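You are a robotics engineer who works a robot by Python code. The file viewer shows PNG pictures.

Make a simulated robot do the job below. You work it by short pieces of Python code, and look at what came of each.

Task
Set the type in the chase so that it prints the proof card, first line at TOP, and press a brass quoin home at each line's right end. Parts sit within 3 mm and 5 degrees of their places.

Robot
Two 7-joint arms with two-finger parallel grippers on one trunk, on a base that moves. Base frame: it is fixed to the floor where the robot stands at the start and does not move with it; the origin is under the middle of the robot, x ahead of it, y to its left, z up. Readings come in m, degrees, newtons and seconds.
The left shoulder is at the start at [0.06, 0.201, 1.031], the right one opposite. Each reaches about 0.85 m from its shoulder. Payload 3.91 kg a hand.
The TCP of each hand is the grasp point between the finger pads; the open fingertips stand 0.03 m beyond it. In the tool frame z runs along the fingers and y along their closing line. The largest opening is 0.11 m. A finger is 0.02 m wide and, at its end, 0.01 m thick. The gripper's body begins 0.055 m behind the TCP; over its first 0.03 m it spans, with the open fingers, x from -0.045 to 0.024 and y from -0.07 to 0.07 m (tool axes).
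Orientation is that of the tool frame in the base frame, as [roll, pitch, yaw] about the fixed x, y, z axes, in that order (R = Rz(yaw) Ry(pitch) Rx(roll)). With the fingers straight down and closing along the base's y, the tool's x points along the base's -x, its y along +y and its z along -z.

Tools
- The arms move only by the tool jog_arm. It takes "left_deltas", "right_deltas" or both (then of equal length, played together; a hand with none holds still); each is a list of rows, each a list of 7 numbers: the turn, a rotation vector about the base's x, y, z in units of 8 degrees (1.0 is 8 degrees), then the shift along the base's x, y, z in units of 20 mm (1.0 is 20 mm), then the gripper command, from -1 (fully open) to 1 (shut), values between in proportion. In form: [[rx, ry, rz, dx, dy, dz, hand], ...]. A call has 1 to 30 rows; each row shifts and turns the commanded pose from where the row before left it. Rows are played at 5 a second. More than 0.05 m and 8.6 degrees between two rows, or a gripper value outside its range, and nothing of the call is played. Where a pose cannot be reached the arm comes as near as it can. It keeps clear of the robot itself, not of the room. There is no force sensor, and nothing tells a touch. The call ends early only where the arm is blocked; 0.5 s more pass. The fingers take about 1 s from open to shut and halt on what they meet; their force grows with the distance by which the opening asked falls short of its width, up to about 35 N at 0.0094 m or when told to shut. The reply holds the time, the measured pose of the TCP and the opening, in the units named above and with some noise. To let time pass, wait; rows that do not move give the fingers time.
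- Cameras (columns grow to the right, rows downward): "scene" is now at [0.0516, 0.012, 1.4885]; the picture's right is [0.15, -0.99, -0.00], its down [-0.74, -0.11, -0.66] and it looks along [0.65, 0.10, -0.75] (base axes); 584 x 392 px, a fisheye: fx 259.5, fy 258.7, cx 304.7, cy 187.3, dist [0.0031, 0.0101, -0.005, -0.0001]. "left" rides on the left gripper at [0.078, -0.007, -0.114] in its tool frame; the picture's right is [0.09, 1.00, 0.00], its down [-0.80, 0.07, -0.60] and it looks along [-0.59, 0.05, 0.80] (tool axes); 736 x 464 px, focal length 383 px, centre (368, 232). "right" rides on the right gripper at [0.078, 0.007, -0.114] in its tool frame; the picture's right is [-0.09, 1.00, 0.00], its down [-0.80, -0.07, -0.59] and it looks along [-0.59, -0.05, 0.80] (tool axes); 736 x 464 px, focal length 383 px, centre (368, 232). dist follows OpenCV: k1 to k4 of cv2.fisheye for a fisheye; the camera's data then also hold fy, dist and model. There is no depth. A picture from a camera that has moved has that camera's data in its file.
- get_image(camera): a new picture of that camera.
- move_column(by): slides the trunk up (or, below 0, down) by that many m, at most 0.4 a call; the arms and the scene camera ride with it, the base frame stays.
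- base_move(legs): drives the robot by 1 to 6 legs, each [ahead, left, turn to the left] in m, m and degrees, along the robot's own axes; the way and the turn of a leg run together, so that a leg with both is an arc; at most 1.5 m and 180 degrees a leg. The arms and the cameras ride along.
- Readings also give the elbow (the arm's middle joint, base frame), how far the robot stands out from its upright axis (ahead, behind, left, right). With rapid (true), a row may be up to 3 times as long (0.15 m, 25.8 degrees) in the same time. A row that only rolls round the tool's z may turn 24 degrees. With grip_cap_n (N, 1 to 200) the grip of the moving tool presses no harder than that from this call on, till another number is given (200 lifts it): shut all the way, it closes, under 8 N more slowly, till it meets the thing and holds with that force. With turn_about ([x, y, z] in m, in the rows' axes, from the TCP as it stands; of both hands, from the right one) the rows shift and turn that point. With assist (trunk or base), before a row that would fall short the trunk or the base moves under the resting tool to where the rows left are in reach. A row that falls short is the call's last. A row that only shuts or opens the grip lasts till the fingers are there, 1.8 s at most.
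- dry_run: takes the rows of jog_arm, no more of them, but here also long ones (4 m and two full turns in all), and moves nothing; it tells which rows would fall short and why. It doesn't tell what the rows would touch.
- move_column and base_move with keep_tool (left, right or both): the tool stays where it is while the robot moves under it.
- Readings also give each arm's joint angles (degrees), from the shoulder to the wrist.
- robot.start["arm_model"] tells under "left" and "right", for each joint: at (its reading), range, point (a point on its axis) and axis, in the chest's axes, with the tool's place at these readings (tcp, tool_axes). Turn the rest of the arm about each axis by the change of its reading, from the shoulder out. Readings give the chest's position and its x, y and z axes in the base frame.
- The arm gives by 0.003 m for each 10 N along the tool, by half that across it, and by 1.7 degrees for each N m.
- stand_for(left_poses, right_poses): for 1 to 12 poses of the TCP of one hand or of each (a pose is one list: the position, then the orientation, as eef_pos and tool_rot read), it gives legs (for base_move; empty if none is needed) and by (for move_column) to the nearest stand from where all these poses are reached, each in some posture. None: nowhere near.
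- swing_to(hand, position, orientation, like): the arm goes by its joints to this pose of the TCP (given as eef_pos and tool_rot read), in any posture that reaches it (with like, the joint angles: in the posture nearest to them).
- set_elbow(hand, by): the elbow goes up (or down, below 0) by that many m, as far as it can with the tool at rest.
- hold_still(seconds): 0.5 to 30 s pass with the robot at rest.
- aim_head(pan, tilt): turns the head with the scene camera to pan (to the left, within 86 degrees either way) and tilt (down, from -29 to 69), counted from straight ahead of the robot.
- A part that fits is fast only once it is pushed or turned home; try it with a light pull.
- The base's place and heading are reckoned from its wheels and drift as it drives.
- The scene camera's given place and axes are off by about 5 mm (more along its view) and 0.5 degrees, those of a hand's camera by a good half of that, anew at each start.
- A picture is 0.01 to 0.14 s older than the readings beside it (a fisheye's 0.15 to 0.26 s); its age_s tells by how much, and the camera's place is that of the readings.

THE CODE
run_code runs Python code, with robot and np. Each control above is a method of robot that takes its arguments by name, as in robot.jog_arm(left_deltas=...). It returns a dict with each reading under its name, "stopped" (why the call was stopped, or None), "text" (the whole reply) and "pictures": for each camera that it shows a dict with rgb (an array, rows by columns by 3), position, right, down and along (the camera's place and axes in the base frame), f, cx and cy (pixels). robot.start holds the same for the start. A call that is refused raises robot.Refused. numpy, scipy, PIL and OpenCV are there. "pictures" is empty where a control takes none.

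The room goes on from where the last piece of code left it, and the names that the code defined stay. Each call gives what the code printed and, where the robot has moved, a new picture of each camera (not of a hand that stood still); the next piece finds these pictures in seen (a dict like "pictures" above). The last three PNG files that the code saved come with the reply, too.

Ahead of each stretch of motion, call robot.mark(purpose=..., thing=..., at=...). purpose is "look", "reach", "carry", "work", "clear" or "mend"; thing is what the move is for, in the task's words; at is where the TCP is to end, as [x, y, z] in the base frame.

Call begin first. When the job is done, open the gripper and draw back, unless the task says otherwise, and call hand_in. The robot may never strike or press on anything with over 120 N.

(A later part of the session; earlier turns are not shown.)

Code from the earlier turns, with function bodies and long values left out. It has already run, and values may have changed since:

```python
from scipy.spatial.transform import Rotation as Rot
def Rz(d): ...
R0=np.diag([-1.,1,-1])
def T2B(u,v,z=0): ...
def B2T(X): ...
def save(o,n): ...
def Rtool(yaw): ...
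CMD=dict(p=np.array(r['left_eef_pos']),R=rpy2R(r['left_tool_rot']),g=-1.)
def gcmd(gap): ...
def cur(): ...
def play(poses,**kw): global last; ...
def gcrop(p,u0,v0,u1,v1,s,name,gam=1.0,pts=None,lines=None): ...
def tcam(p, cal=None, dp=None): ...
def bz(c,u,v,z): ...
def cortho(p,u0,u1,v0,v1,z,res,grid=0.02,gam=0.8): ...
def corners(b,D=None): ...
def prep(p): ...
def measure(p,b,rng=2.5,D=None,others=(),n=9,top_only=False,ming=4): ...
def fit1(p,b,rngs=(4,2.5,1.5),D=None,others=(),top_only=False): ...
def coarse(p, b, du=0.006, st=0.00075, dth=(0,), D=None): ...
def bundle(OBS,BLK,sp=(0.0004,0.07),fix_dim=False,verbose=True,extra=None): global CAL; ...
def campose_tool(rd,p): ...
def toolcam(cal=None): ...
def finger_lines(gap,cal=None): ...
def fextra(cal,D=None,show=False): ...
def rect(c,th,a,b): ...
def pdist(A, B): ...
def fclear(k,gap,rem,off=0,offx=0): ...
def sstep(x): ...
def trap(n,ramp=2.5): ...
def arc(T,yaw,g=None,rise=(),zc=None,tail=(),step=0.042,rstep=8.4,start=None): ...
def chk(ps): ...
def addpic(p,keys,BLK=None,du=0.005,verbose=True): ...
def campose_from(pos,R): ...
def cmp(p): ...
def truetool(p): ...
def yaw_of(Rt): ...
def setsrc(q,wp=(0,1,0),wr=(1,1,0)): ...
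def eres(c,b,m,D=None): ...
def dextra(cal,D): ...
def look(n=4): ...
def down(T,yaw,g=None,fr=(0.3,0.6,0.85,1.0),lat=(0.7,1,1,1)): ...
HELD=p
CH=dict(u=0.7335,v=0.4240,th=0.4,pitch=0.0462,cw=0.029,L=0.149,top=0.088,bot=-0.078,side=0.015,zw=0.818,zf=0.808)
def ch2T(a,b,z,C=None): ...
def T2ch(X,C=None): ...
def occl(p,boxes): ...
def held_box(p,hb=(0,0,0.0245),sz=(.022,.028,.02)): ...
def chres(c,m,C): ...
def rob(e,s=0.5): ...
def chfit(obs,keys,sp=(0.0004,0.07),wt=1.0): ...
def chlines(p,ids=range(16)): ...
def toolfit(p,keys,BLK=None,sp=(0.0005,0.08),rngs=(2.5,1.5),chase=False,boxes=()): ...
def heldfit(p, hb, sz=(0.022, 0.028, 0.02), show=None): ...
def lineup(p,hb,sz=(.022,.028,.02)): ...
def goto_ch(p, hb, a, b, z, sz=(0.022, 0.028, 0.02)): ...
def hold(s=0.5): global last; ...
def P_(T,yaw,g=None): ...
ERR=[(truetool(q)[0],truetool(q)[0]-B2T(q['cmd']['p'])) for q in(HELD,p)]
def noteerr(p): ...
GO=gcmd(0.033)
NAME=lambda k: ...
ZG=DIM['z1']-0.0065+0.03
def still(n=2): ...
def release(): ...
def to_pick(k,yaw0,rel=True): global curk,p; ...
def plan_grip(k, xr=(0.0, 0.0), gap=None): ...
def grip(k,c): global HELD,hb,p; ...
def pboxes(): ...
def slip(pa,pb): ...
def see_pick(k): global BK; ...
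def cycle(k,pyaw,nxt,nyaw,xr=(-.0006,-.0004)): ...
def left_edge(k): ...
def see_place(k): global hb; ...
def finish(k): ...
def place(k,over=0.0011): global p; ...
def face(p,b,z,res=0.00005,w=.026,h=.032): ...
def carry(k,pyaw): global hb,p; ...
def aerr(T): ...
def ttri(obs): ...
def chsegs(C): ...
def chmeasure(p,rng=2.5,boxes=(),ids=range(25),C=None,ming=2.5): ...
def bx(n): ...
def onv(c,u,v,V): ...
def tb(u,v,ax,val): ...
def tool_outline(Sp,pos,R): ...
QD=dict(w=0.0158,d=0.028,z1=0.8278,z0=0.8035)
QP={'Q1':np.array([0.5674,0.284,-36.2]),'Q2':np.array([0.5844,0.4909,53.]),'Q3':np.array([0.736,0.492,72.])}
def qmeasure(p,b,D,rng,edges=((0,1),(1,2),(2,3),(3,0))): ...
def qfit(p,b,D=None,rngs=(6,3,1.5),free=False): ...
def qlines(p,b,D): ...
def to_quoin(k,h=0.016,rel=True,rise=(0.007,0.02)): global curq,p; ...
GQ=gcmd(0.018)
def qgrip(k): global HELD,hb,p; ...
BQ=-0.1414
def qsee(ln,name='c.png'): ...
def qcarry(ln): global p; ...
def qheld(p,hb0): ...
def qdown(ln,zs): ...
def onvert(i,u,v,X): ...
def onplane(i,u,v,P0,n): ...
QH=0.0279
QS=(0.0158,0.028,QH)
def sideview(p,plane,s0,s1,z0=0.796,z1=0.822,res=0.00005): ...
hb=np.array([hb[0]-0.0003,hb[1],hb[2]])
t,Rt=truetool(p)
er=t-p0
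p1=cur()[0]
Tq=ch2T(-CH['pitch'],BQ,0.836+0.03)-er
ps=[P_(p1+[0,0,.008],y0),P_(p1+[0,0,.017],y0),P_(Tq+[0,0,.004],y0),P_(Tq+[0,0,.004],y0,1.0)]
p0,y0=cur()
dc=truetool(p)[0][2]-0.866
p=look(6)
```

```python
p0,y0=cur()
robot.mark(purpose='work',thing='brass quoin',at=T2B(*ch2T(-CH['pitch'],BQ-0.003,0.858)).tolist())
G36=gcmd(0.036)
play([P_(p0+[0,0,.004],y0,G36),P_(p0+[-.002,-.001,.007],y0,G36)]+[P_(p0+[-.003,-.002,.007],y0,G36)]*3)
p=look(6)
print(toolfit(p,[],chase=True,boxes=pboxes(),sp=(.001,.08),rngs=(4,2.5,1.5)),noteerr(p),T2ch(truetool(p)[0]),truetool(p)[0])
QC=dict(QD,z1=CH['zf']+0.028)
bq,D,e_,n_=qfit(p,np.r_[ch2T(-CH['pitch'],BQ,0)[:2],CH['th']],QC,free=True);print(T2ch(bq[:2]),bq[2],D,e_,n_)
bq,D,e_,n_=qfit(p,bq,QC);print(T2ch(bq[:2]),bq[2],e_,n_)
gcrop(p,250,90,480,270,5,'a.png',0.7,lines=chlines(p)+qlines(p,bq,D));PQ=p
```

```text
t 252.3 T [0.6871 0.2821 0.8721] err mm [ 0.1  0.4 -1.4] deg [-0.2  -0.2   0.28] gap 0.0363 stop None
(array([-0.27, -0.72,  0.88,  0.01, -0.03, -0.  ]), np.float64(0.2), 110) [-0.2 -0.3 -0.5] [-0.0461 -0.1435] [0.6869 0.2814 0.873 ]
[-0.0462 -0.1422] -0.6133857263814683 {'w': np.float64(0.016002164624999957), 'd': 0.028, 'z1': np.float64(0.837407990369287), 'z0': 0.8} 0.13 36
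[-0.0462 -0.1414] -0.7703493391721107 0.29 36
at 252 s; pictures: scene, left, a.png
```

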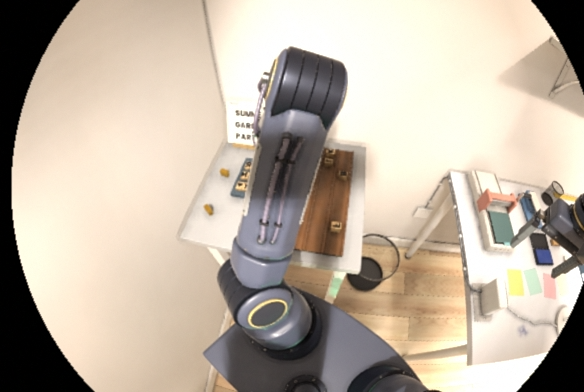

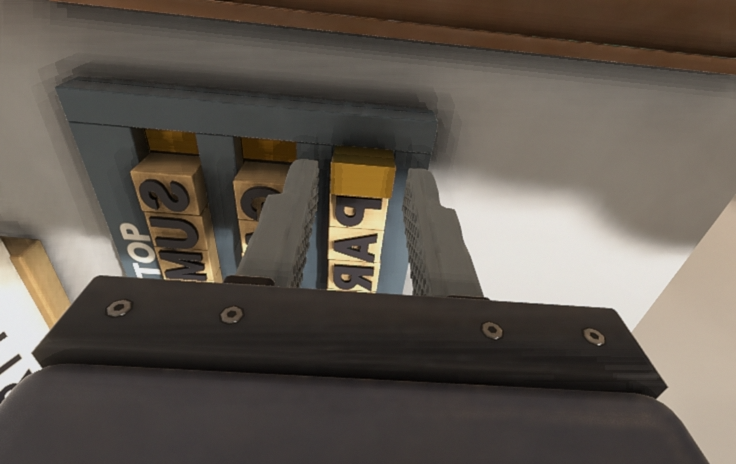

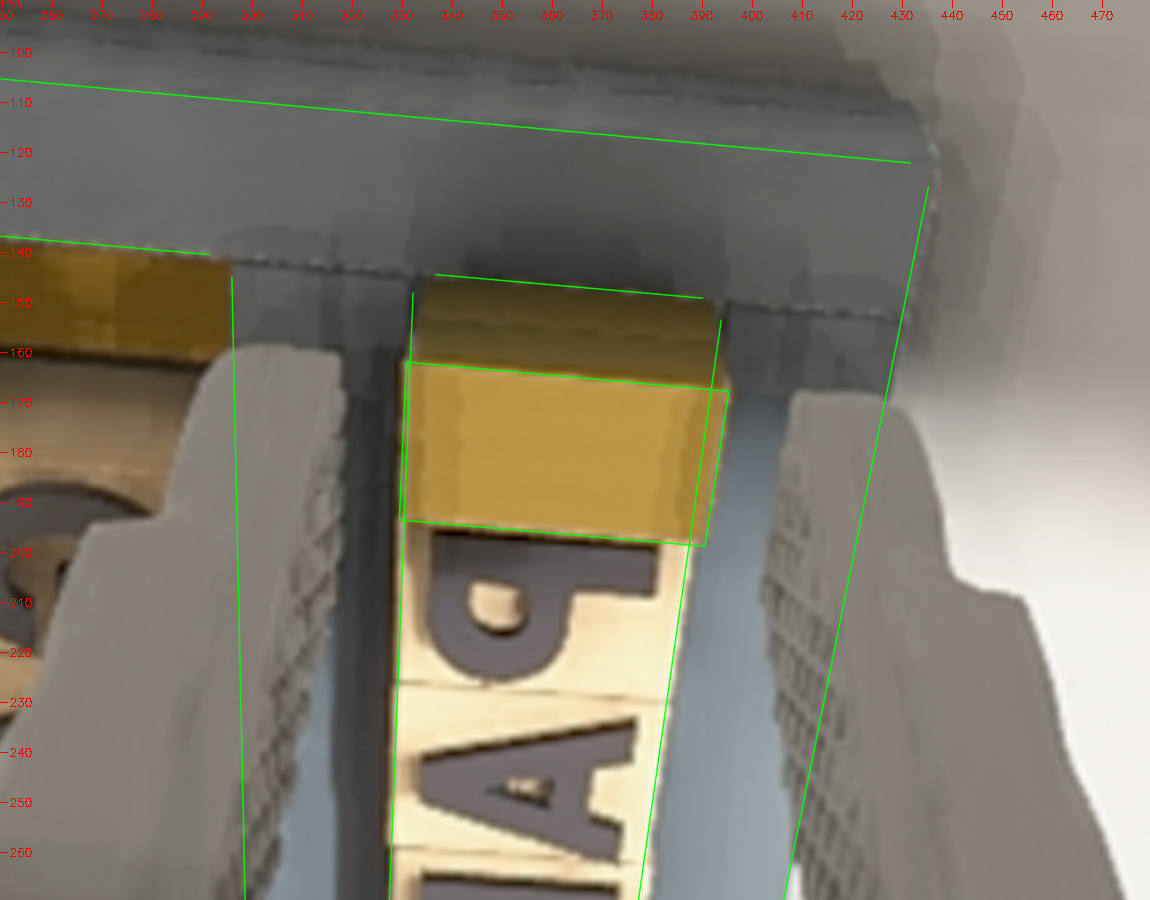

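```python
p0,y0=cur();t,Rt=truetool(p);T=p0+ch2T(-CH['pitch'],BQ-0.0027,0.8585)-t;yy=y0-(yaw_of(Rt)-CH['th']-90)
play([P_(p0+(T-p0)*[1,1,f],yy) for f in(.35,.75,1)]+[P_(T,yy,GQ)],grip_cap_n=4);pa=look(4)
play([P_(T+[0,0,d],yy) for d in(.002,.0035,.0035)]);p=look(4)
for q in(pa,p): print(toolfit(q,[],chase=True,boxes=pboxes(),sp=(.001,.08),rngs=(4,2.5,1.5)),truetool(q)[0])
save(np.hstack([gcrop(pa,310,140,410,260,5,None,.7),gcrop(p,310,140,410,260,5,None,.7)]),'b.png')
```

```text
t 255.6 T [0.6867 0.282  0.8565] err mm [-0.4  1.  -2.5] deg [-0.5   0.1   0.48] gap 0.0282 stop None
t 256.3 T [0.6866 0.2823 0.8597] err mm [-0.5  1.3 -2.8] deg [-0.5   0.1   0.48] gap 0.0282 stop None
(array([ 0.15, -0.49,  1.64,  0.01, -0.03, -0.01]), np.float64(0.2), 107) [0.687  0.2816 0.8582]
(array([ 0.09, -0.69,  1.  , -0.01, -0.04,  0.01]), np.float64(0.22), 110) [0.6868 0.2816 0.8607]
at 256 s; pictures: scene, left, b.png
```

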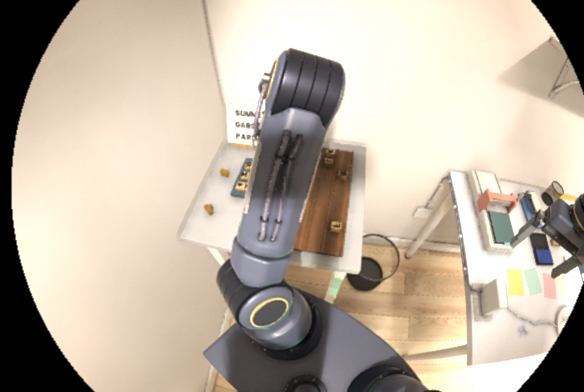

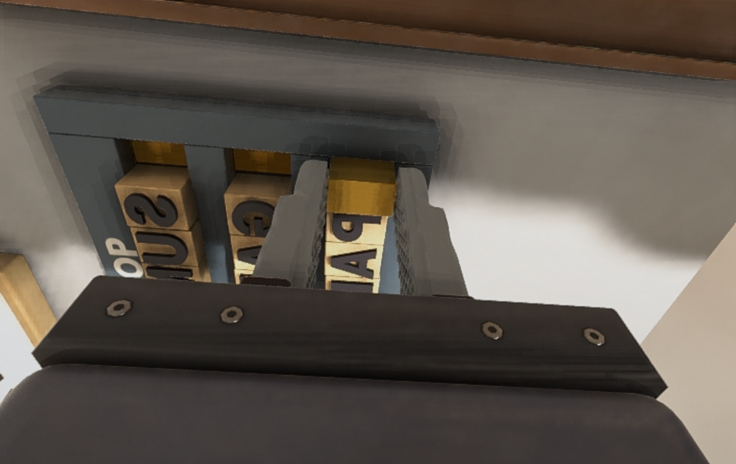

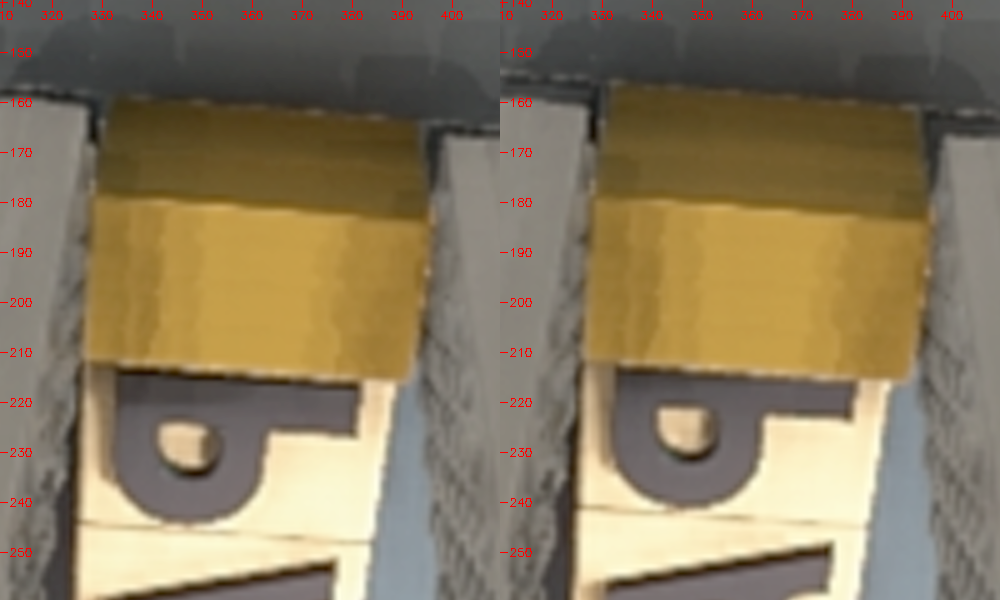

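```python
ERR.pop()
CMD['p']=CMD['p']+T2B(-0.0003,0.001,-0.002)
CMD['R']=Rot.from_rotvec(T2B(-0.3,0,0.2),degrees=True).as_matrix()@CMD['R']
p0,y0=cur();y0=90+CH['th']
play([P_(p0-[0,0,d],y0) for d in(.001,.003,.006,.008,.008,.003)],grip_cap_n=200)
NAME=lambda k:'brass quoin' if k[0]=='Q' else 'type '+('heart' if k=='H' else k[0])
curk='Q1';QPL=[np.r_[ch2T(-CH['pitch'],BQ,0)[:2],CH['th']]]
_pb=pboxes
def pboxes(): return _pb()+[corners(b,dict(w=.017,d=.029,z1=CH['zf']+.0285,z0=CH['zw'])) for b in QPL]
def to_quoin(k,h=0.016,rel=True,rise=(0.007,0.02)):
    global p,curq
    b=QP[k];yaw=b[2]+90;T=np.array([b[0],b[1],ZG+h])+(Rz(yaw)@R0)@[0.003,0,0];T=T-aerr(T);p0,y0=cur()
    if rel: robot.mark(purpose='clear',thing=NAME(curk),at=T2B(*p0).tolist());play([P_(p0,y0,GO)])
    ps=arc(T,yaw,gcmd(0.036),rise=rise,zc=ZG+0.045,tail=(0.008,0.003));ps+=[ps[-1]]*2;chk(ps);curq=k
    robot.mark(purpose='reach',thing='brass quoin',at=T2B(b[0],b[1],ZG).tolist())
    play(ps);p=look(4);p['dp']=np.zeros(6)
    # coarse place from the brass colour, then edges
    f=p['rgb'].astype(float);m=((f[...,0]-f[...,2])/(f[...,0]+10)>0.5)&(f[...,1]/(f[...,0]+1)>0.66);m[:60]=0;m[290:]=0;m[:,:250]=0;m[:,480:]=0
    b2,D,e,n=qfit(p,b,rngs=(8,4,2,1.5));print(b2,((b2-b)*[1e3,1e3,1]).round(1),e,n);QP[k]=b2
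    gcrop(p,260,80,470,260,5,'a.png',0.8,lines=qlines(p,b2,QD))
to_quoin('Q2');print(last['text'])
```

```text
t 257.8 T [0.6871 0.2815 0.858 ] err mm [ 0.3 -0.5  0.5] deg [-0.   -0.2   0.09] gap 0.027 stop None
t 258.8 T [0.6867 0.2815 0.8584] err mm [-0.1 -0.5  0.9] deg [ 0.1  -0.2   0.09] gap 0.0332 stop None
t 261.7 T [0.5872 0.4899 0.8648] err mm [0.5 0.3 1. ] deg [ 0.26  0.18 -0.  ] gap 0.0361 stop None
[ 0.5855  0.4913 53.8512] [1.1 0.4 0.9] 0.13 36
clock: 261.7
left_eef_pos: [0.7238, 0.2469, 0.8648]
left_tool_rot: [-179.9, 0.3, -58.0]
left_finger_gap: 0.0361
left_joint angles: [17.7, 31.1, -75.0, 109.5, 40.1, 46.2, 65.2]
left_elbow: [0.5978, 0.0578, 1.2866]
right_eef_pos: [0.2649, -0.4153, 1.1457]
right_tool_rot: [180.0, -0.1, 127.6]
right_finger_gap: 0.11
right_joint angles: [-5.2, 7.7, 14.6, 88.9, -20.7, 90.8, 20.9]
right_elbow: [-0.0045, -0.2533, 1.3479]
left joints allow a turn about the tool's z of: [280.0, -130.0]
trunk travel left (down, up): [-0.475, 0.115]
robot x, y, heading: [0.1806, 0.0212, -52.7]
stands out: [0.446, 0.287, 0.623, 0.384]
chest position: [0.1839, 0.021, 1.0305]
chest axes: [[0.6104, -0.7921, -0.0012], [0.7921, 0.6104, -0.0007], [0.0012, -0.0005, 1.0]]
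head pan, tilt: [42.0, 51.9]
at 262 s; pictures: scene, left, a.png
```

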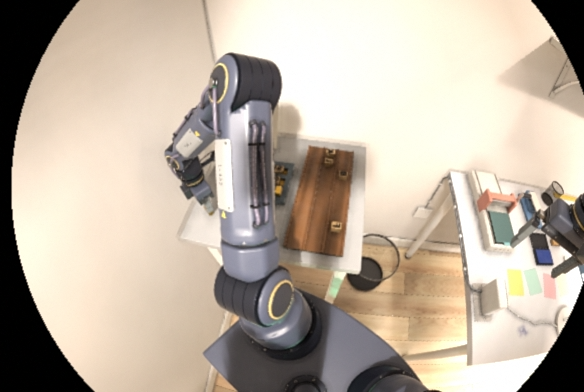

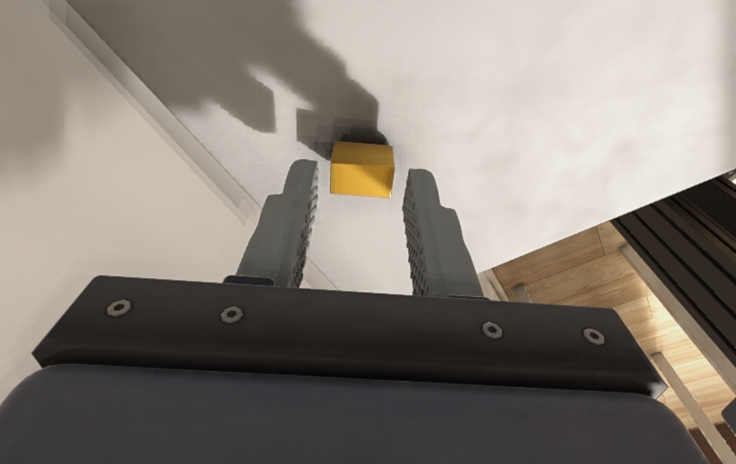

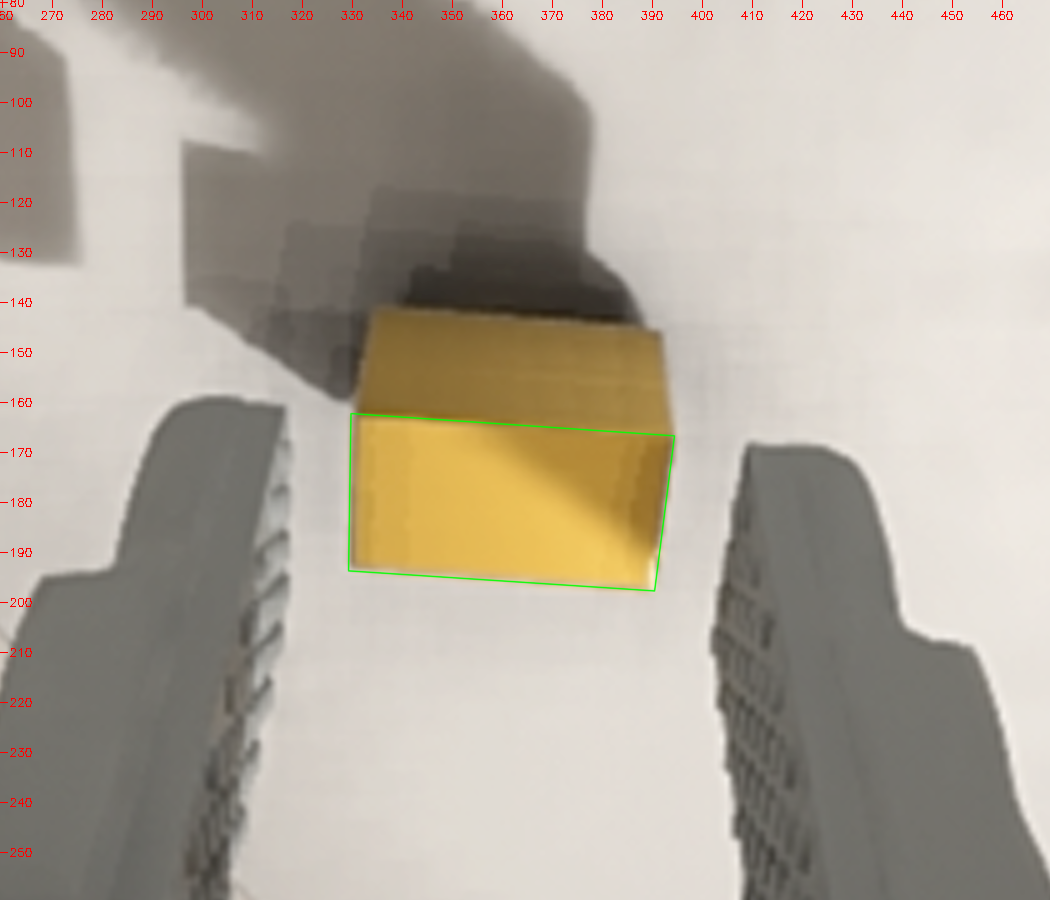

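```python
def qgrip(k):
    global p,hb,HELD
    t,Rt=truetool(p);p0,y0=cur();b=QP[k];dy=(b[2]+90-yaw_of(Rt)+90)%180-90
    T=p0+np.array([b[0],b[1],QD['z1']-0.0085+0.03])+Rt@[0.0033,0,0]-t
    play([P_(p0+(T-p0)*[1,1,f],y0+dy) for f in(0.15,0.45,0.8,1.0)]+[P_(T,y0+dy,GQ)]);p=look(4);HELD=p
    t,Rt=truetool(p);hb=np.array([-0.003,0.00005,(t[2]-QD['z1'])*0.6+0.0215*0.4])
    hb,b2,D,e,n=qheld(p,hb);hb,b2,D,e,n=qheld(p,hb);print('held',(hb*1e3).round(2),e,n)
    gcrop(p,290,130,440,240,6,'a.png',0.8,lines=qlines(p,b2,D))
    assert 0.026<last['left_finger_gap']<0.0283 and e<0.5
def qcarry(ln):
    global p
    yaw=90+CH['th'];Rt=Rz(yaw)@R0
    T=ch2T(ln*CH['pitch'],BQ-0.0005,CH['zw']+0.0045)-Rt@(hb+[0,0,QH]);Tf=T-[0,0,.015];T=T-aerr(T)
    ps=arc(T,yaw,rise=(0.010,0.028,0.046),zc=ZG+0.060,tail=(0.028,0.016,0.005));ps+=[ps[-1]]*2
    chk(ps);robot.mark(purpose='carry',thing='brass quoin',at=T2B(*Tf).tolist())
    play(ps);p=look(6);qsee(ln)
qgrip('Q2');qcarry(0)
```

```text
t 264.0 T [0.5868 0.4893 0.8478] err mm [-0.8  0.3 -0.5] deg [ 0.14  0.02 -0.02] gap 0.0272 stop None
held [-3.6   0.05 20.6 ] 0.32 18
t 267.7 T [0.7342 0.2799 0.8709] err mm [1.3 0.2 2.7] deg [-0.3   0.    0.19] gap 0.0272 stop None
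fit (array([-0.21, -0.54, -1.38, -0.04,  0.  ,  0.02]), np.float64(0.16), 93) arm err [ 1.1 -0.4  1.3]
in grip [-0.06  0.    0.  ] 0.18 18 across 0.84 along -0.49 bottom above floor 12.98 yaw 90.19
at 268 s; pictures: scene, left, a.png, c.png
```

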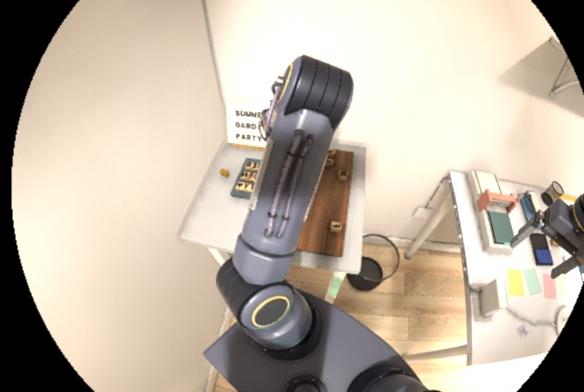

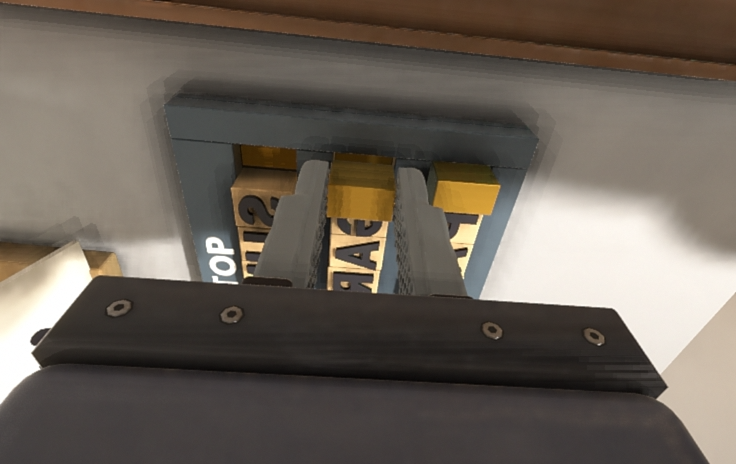

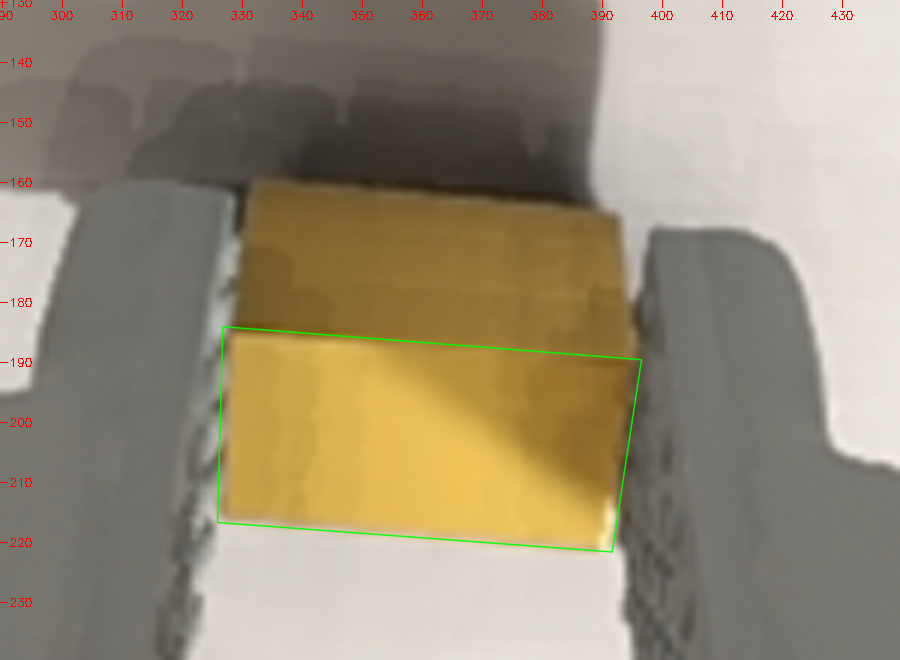

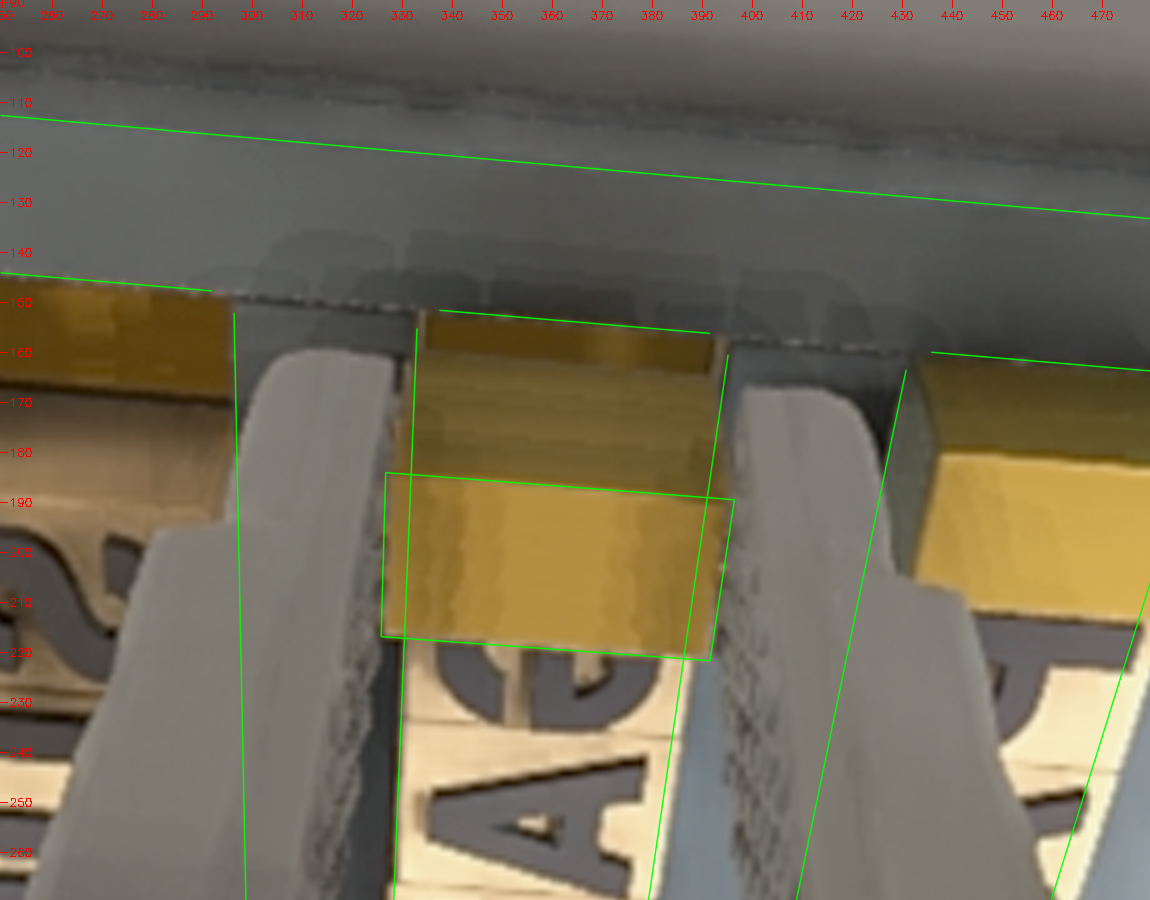

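```python
ERR[:]=[(a,e) for a,e in ERR if e[2]<0.003]
def qpress(ln):
    global p
    robot.mark(purpose='work',thing='brass quoin',at=T2B(*(ch2T(ln*CH['pitch'],BQ-0.003,CH['zf']+QH+hb[2]))).tolist())
    z=lineup(p,hb,QS)[1]-CH['zf'];assert z>0.0108
    play(qdown(ln,(min(z,.0135),.0113,.008,.004,0,-.003,-.006,-.006,-.001)));p=look(6);qsee(ln)
    ab,z,yw=lineup(p,hb,QS);ERR.pop();assert abs(z-CH['zf'])<0.0018
    QPL.append(np.r_[ch2T(ln*CH['pitch'],BQ,0)[:2],CH['th']])
qpress(0)
```

```text
t 269.8 T [0.7323 0.2783 0.8539] err mm [ 0.5 -2.1 -0.3] deg [ 0.09 -0.7   0.08] gap 0.0272 stop None
fit (array([ 0.43,  0.62,  0.08,  0.02, -0.03,  0.01]), np.float64(0.16), 92) arm err [ 1.  -1.4 -0.2]
in grip [-1.9  0.   0. ] 0.3 18 across 0.32 along -0.43 bottom above floor -2.46 yaw 89.96
Traceback (most recent call last):
  File "code83", line 10, in <module>
    qpress(0)
    ~~~~~~^^^
  File "code83", line 8, in qpress
    ab,z,yw=lineup(p,hb,QS);ERR.pop();assert abs(z-CH['zf'])<0.0018
                                             ^^^^^^^^^^^^^^^^^^^^^^
AssertionError
at 270 s; pictures: scene, left, c.png
```

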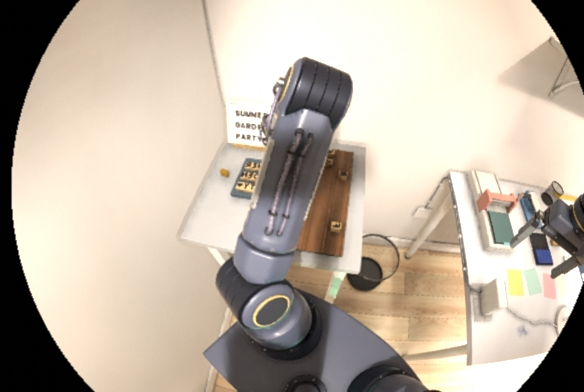

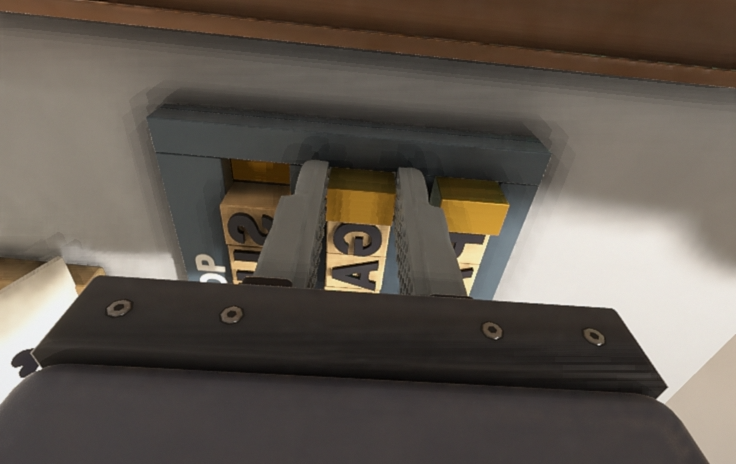

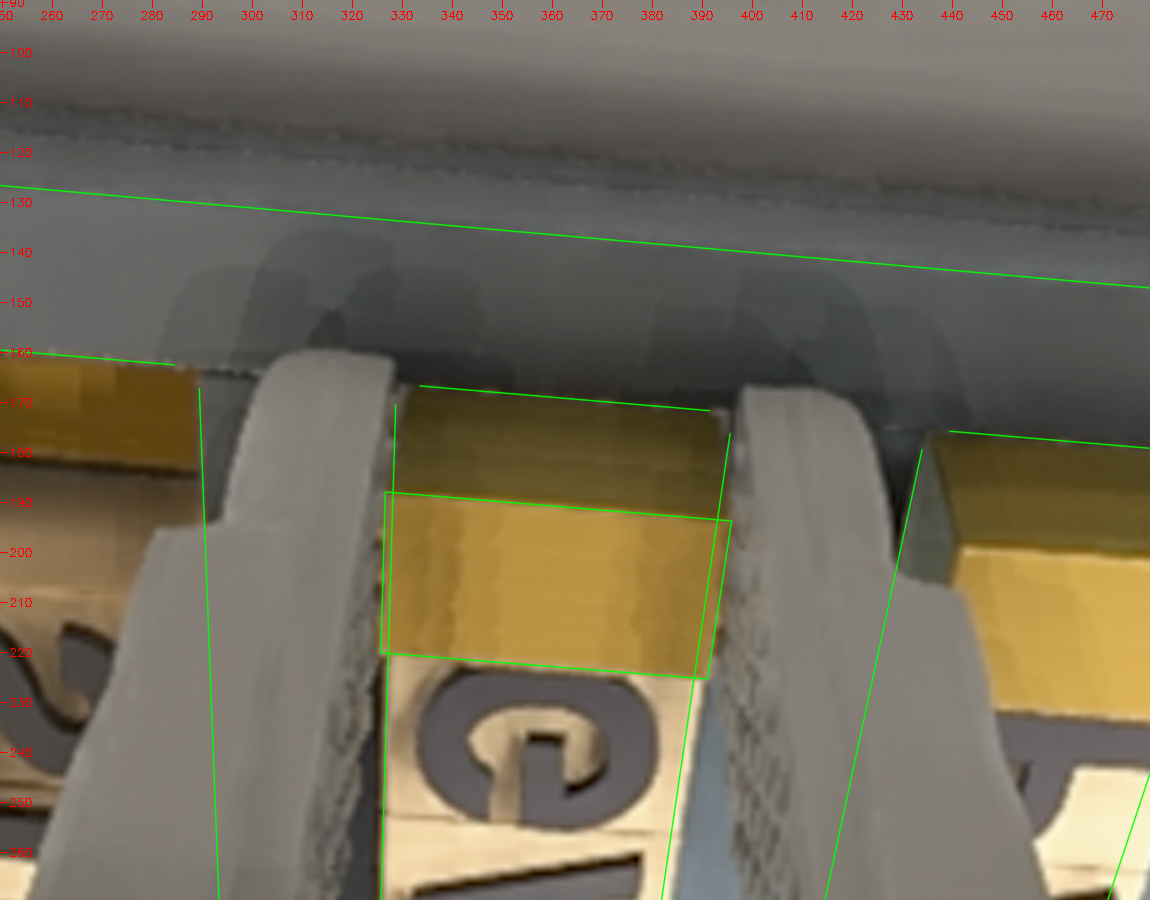

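```python
QPL.append(np.r_[ch2T(0,BQ,0)[:2],CH['th']]);curk='Q2'
save(cortho(p,0.665,0.80,0.26,0.33,0.836,0.00013,0.01,0.7),'b.png')
k='Q3';b=QP[k];yaw=b[2]+90;T=np.array([b[0],b[1]-0.006,ZG+0.022])+(Rz(yaw)@R0)@[0.003,0,0];T=T-aerr(T);p0,y0=cur()
robot.mark(purpose='clear',thing='brass quoin',at=T2B(*p0).tolist());play([P_(p0,y0,GO)])
ps=arc(T,yaw,gcmd(0.036),rise=(0.009,0.024),zc=ZG+0.045,tail=(0.008,0.003));ps+=[ps[-1]]*2;chk(ps)
robot.mark(purpose='reach',thing='brass quoin',at=T2B(b[0],b[1],ZG).tolist())
play(ps);p=look(4);p['dp']=np.zeros(6)
gcrop(p,260,80,470,260,5,'a.png',0.8,lines=qlines(p,b,QD))
```

```text
t 270.6 T [0.7325 0.2794 0.8556] err mm [ 0.7 -1.   1.4] deg [-0.1   0.    0.08] gap 0.0331 stop None
t 274.8 T [0.7384 0.4845 0.8723] err mm [-0.6 -0.5  0.5] deg [ 0.06  0.19 -0.2 ] gap 0.0367 stop None
at 275 s; pictures: scene, left, b.png, a.png
```

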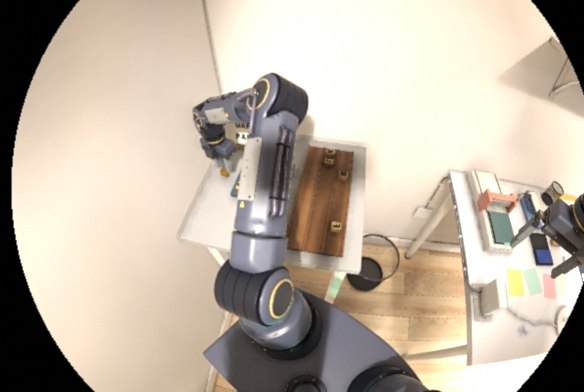

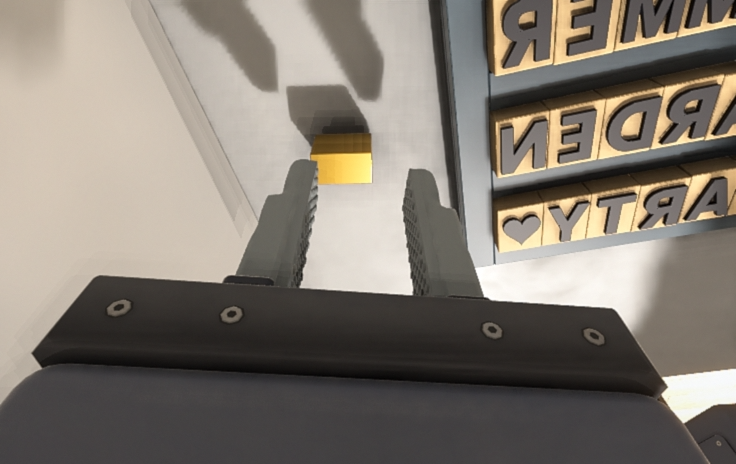

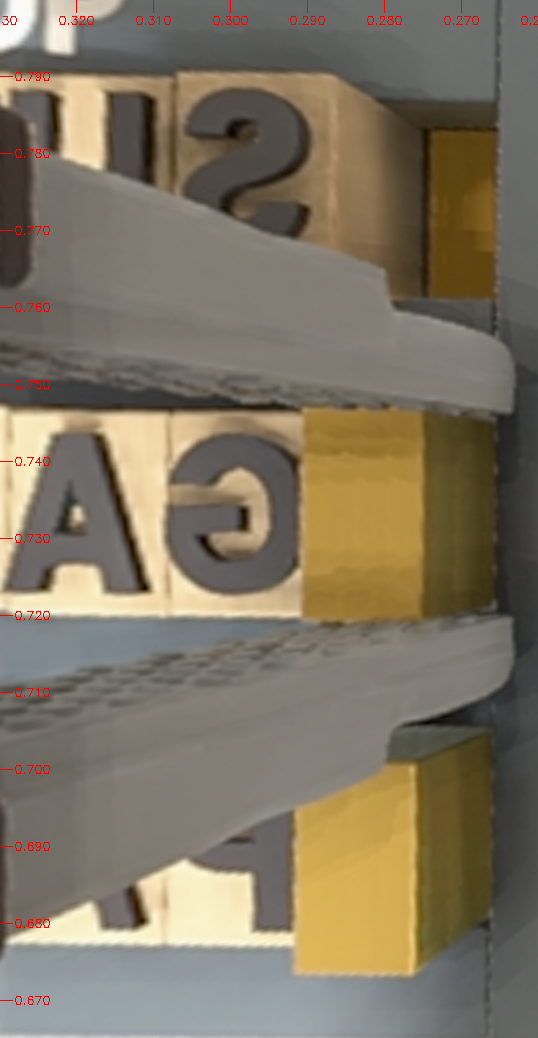

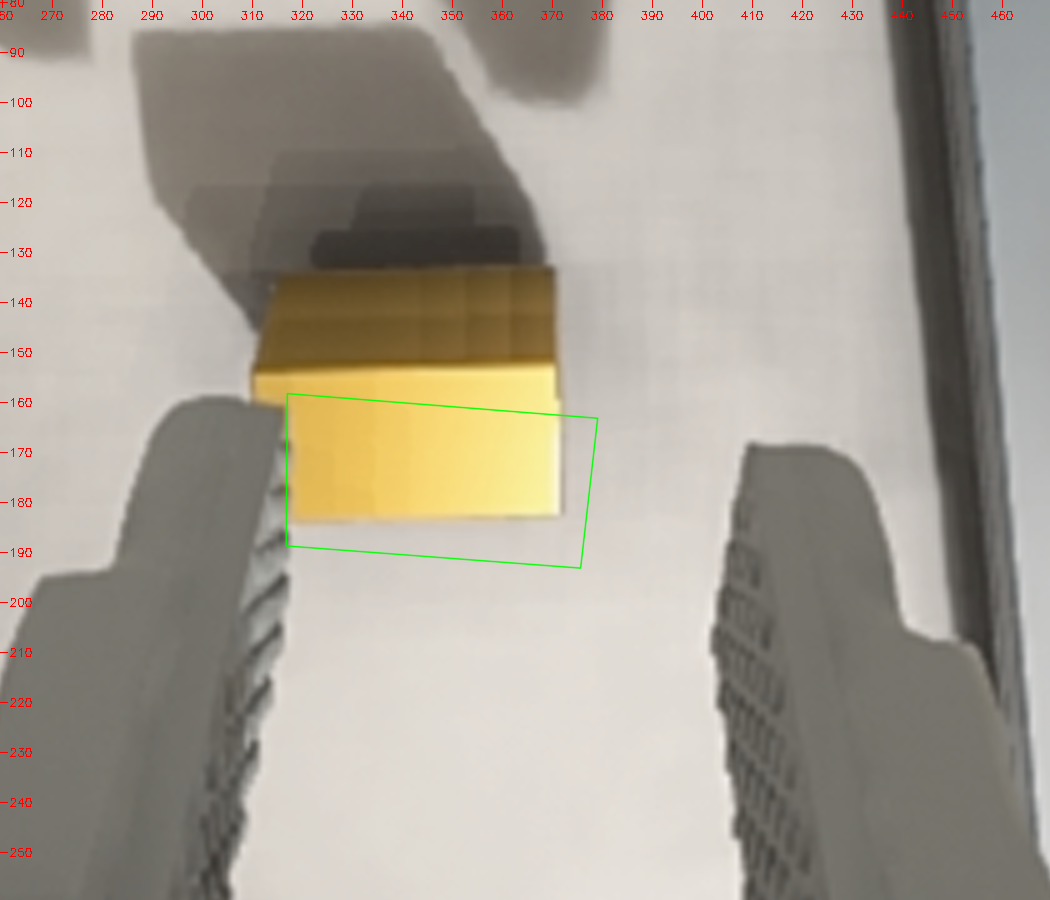

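```python
print(toolfit(p,[],chase=True,boxes=pboxes(),sp=(.0008,.08),rngs=(4,2.5,1.5)),noteerr(p))
c=tcam(p);X=[bz(c,*x,QD['z1']) for x in((310,154.2),(371,152.3),(372,182.5))]
b=np.r_[((X[0]+X[2])/2)[:2],np.degrees(np.arctan2(*(X[0]-X[1])[1::-1]))];print(b)
b2,D,e,n=qfit(p,b,rngs=(3,1.5));print(b2,e,n);QP['Q3']=b2
assert e<0.4 and b2[1]<0.499
def qgrip(k):
    global p,hb,HELD
    t,Rt=truetool(p);p0,y0=cur();b=QP[k];dy=(b[2]+90-yaw_of(Rt)+90)%180-90
    T=p0+np.array([b[0],b[1],QD['z1']-0.0085+0.03])+Rz(dy)@Rt@[0.0028,0,0]-t
    play([P_(p0+(T-p0)*[l,l,f],y0+dy*l) for l,f in((.5,.08),(.9,.2),(1,.4),(1,.75),(1,1))]+[P_(T,y0+dy,GQ)]);p=look(4);HELD=p
    print(toolfit(p,[],chase=True,boxes=pboxes(),sp=(.0008,.08),rngs=(4,2.5,1.5)))
    t,Rt=truetool(p);hb=np.array([-0.003,0.00005,t[2]-QD['z1']])
    hb,b2,D,e,n=qheld(p,hb);hb,b2,D,e,n=qheld(p,hb);print('held',(hb*1e3).round(2),e,n)
    gcrop(p,290,130,440,240,6,'a.png',0.8,lines=qlines(p,b2,D))
    assert 0.026<last['left_finger_gap']<0.0283 and e<0.5
qgrip('Q3');qcarry(1)
```

```text
(array([ 0.24,  0.07, -0.24,  0.01, -0.01,  0.02]), np.float64(0.08), 52) [-0.4 -0.5  0.3]
[ 0.7407  0.4934 78.9248]
[ 0.7406  0.494  77.9952] 0.25 25
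t 276.9 T [0.7444 0.4927 0.8505] err mm [ 0.6 -1.2  1.5] deg [-0.08  0.12  0.18] gap 0.0272 stop None
(array([-0.04,  0.59, -0.12,  0.02,  0.01,  0.01]), np.float64(0.18), 44)
held [-3.45  0.05 22.59] 0.48 18
t 280.9 T [0.7784 0.2784 0.8719] err mm [-0.3 -0.7 -0.4] deg [-0.   -0.   -0.01] gap 0.0272 stop None
fit (array([-0.19,  0.39,  0.61,  0.03,  0.01,  0.02]), np.float64(0.18), 54) arm err [-0.5 -0.3  0.3]
in grip [0.15 0.   0.  ] 0.18 18 across -0.87 along -0.41 bottom above floor 14.09 yaw 90.10
at 281 s; pictures: scene, left, a.png, c.png
```

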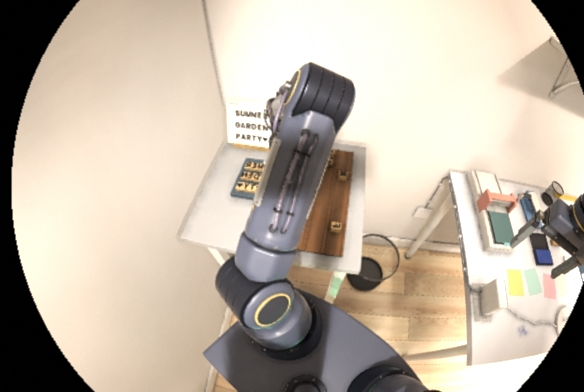

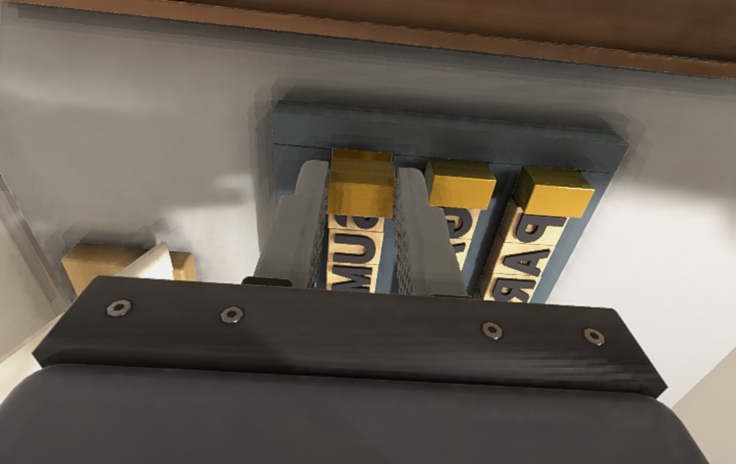

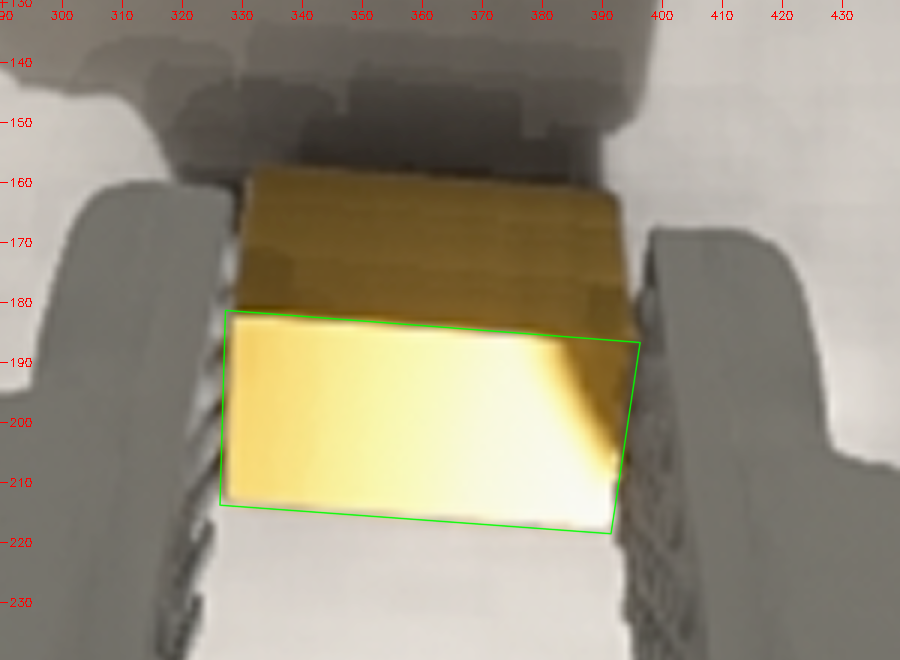

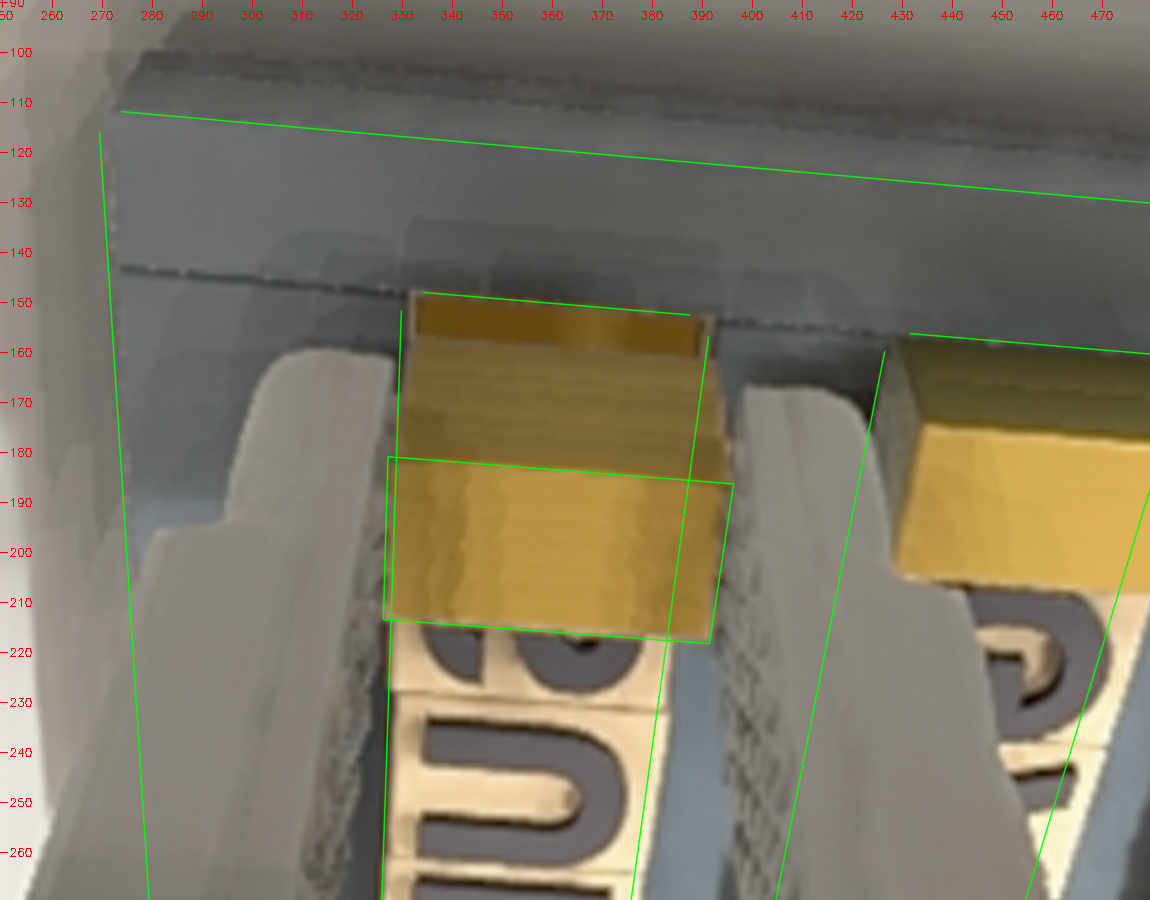

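```python
m=chmeasure(p,3.5,[held_box(p,hb,QS)]+pboxes());e=chres(tcam(p),m,CH);print({int(i):(int((m[:,0]==i).sum()),round(float(np.median(e[m[:,0]==i]/m[m[:,0]==i,6])),2)) for i in np.unique(m[:,0])})
c=tcam(p)
print([ (T2ch(bz(c,*x,CH['zw']))*1e3).round(2) for x in((331.3,148),(393,153),(272.7,143))],'expected',(CH['pitch']+CH['cw']/2)*1e3,(CH['pitch']-CH['cw']/2)*1e3,CH['top']*1e3)
gcrop(p,255,95,415,185,8,'a.png',0.6)
gcrop(p,560,110,650,200,8,'b.png',0.6,lines=chlines(p))
```

```text
{6: (7, 0.08), 7: (23, -0.05), 15: (26, -0.15)}
[array([  59.96, -149.75]), array([  30.9 , -149.87]), array([  87.13, -149.77])] expected 60.62028750147794 31.48182273849702 87.83830807333352
at 281 s; pictures: a.png, b.png
```

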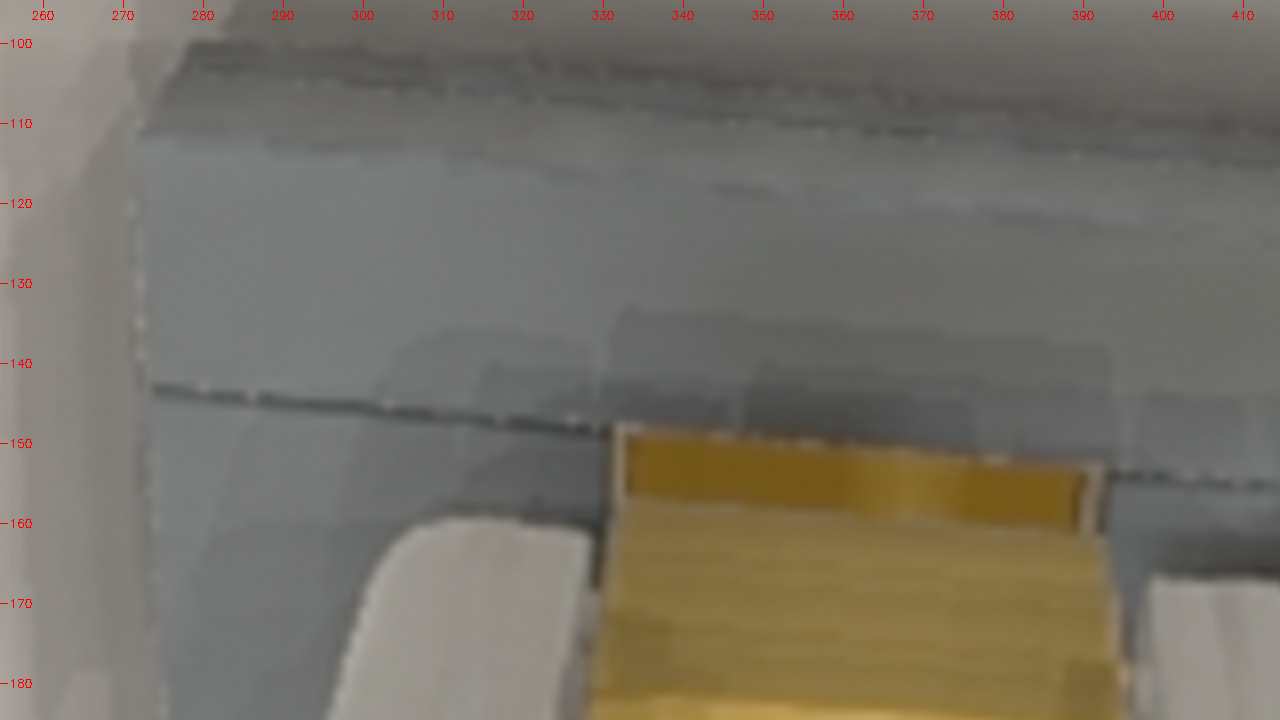

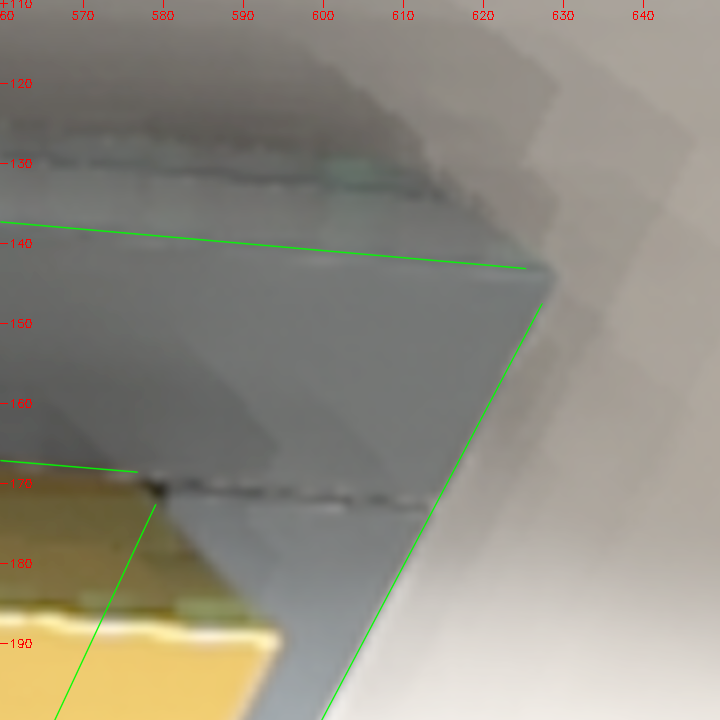

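```python
print(cur(), hb, p['dp'], p.keys(), QPL)
```

```text
(array([0.7787, 0.2791, 0.8723]), np.float64(89.51157110714426)) [-0.0034  0.0001  0.0226] [-0.0002  0.0004  0.0006  0.0317  0.013   0.019 ] dict_keys(['position', 'right', 'down', 'along', 'f', 'cx', 'cy', 'age_s', 'rgb', 'r', 'all', 'gap', 'rd', 'cmd', 'given', 'mask', 'val', 'dp']) [array([ 0.687 ,  0.2835, -0.4884]), array([ 0.733 ,  0.2831, -0.4884])]
at 281 s; pictures: none, as the robot has not moved
```

```python
print('before',lineup(p,hb,QS))
p['dp'][0]+=0.0006
ab,z,yw=lineup(p,hb,QS);print('after',ab,z,yw,(ab[0]-CH['pitch'])*1e3)
assert abs(ab[0]-CH['pitch'])<0.0005
try:
    qpress(1)
except AssertionError as e:
    print('assert in qpress')
save(cortho(p,0.65,0.83,0.25,0.45,0.828,0.0002),'o.png')
```

```text
before (array([ 0.0452, -0.1418]), np.float64(0.8220605389867275), np.float64(90.099659387447))
after [ 0.0458 -0.1418] 0.8220605389867275 90.099659387447 -0.2663869328472443
t 283.0 T [0.7785 0.2796 0.8594] err mm [-0.5 -0.1  2.2] deg [ 0.1  -0.    0.29] gap 0.0272 stop None
fit (array([ 0.41, -0.51, -0.69, -0.02, -0.03,  0.01]), np.float64(0.17), 50) arm err [-0.1 -0.7  1.5]
in grip [0.17 0.   0.  ] 0.2 18 across -0.10 along -0.12 bottom above floor 0.22 yaw 90.20
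at 283 s; pictures: scene, left, c.png, o.png
```

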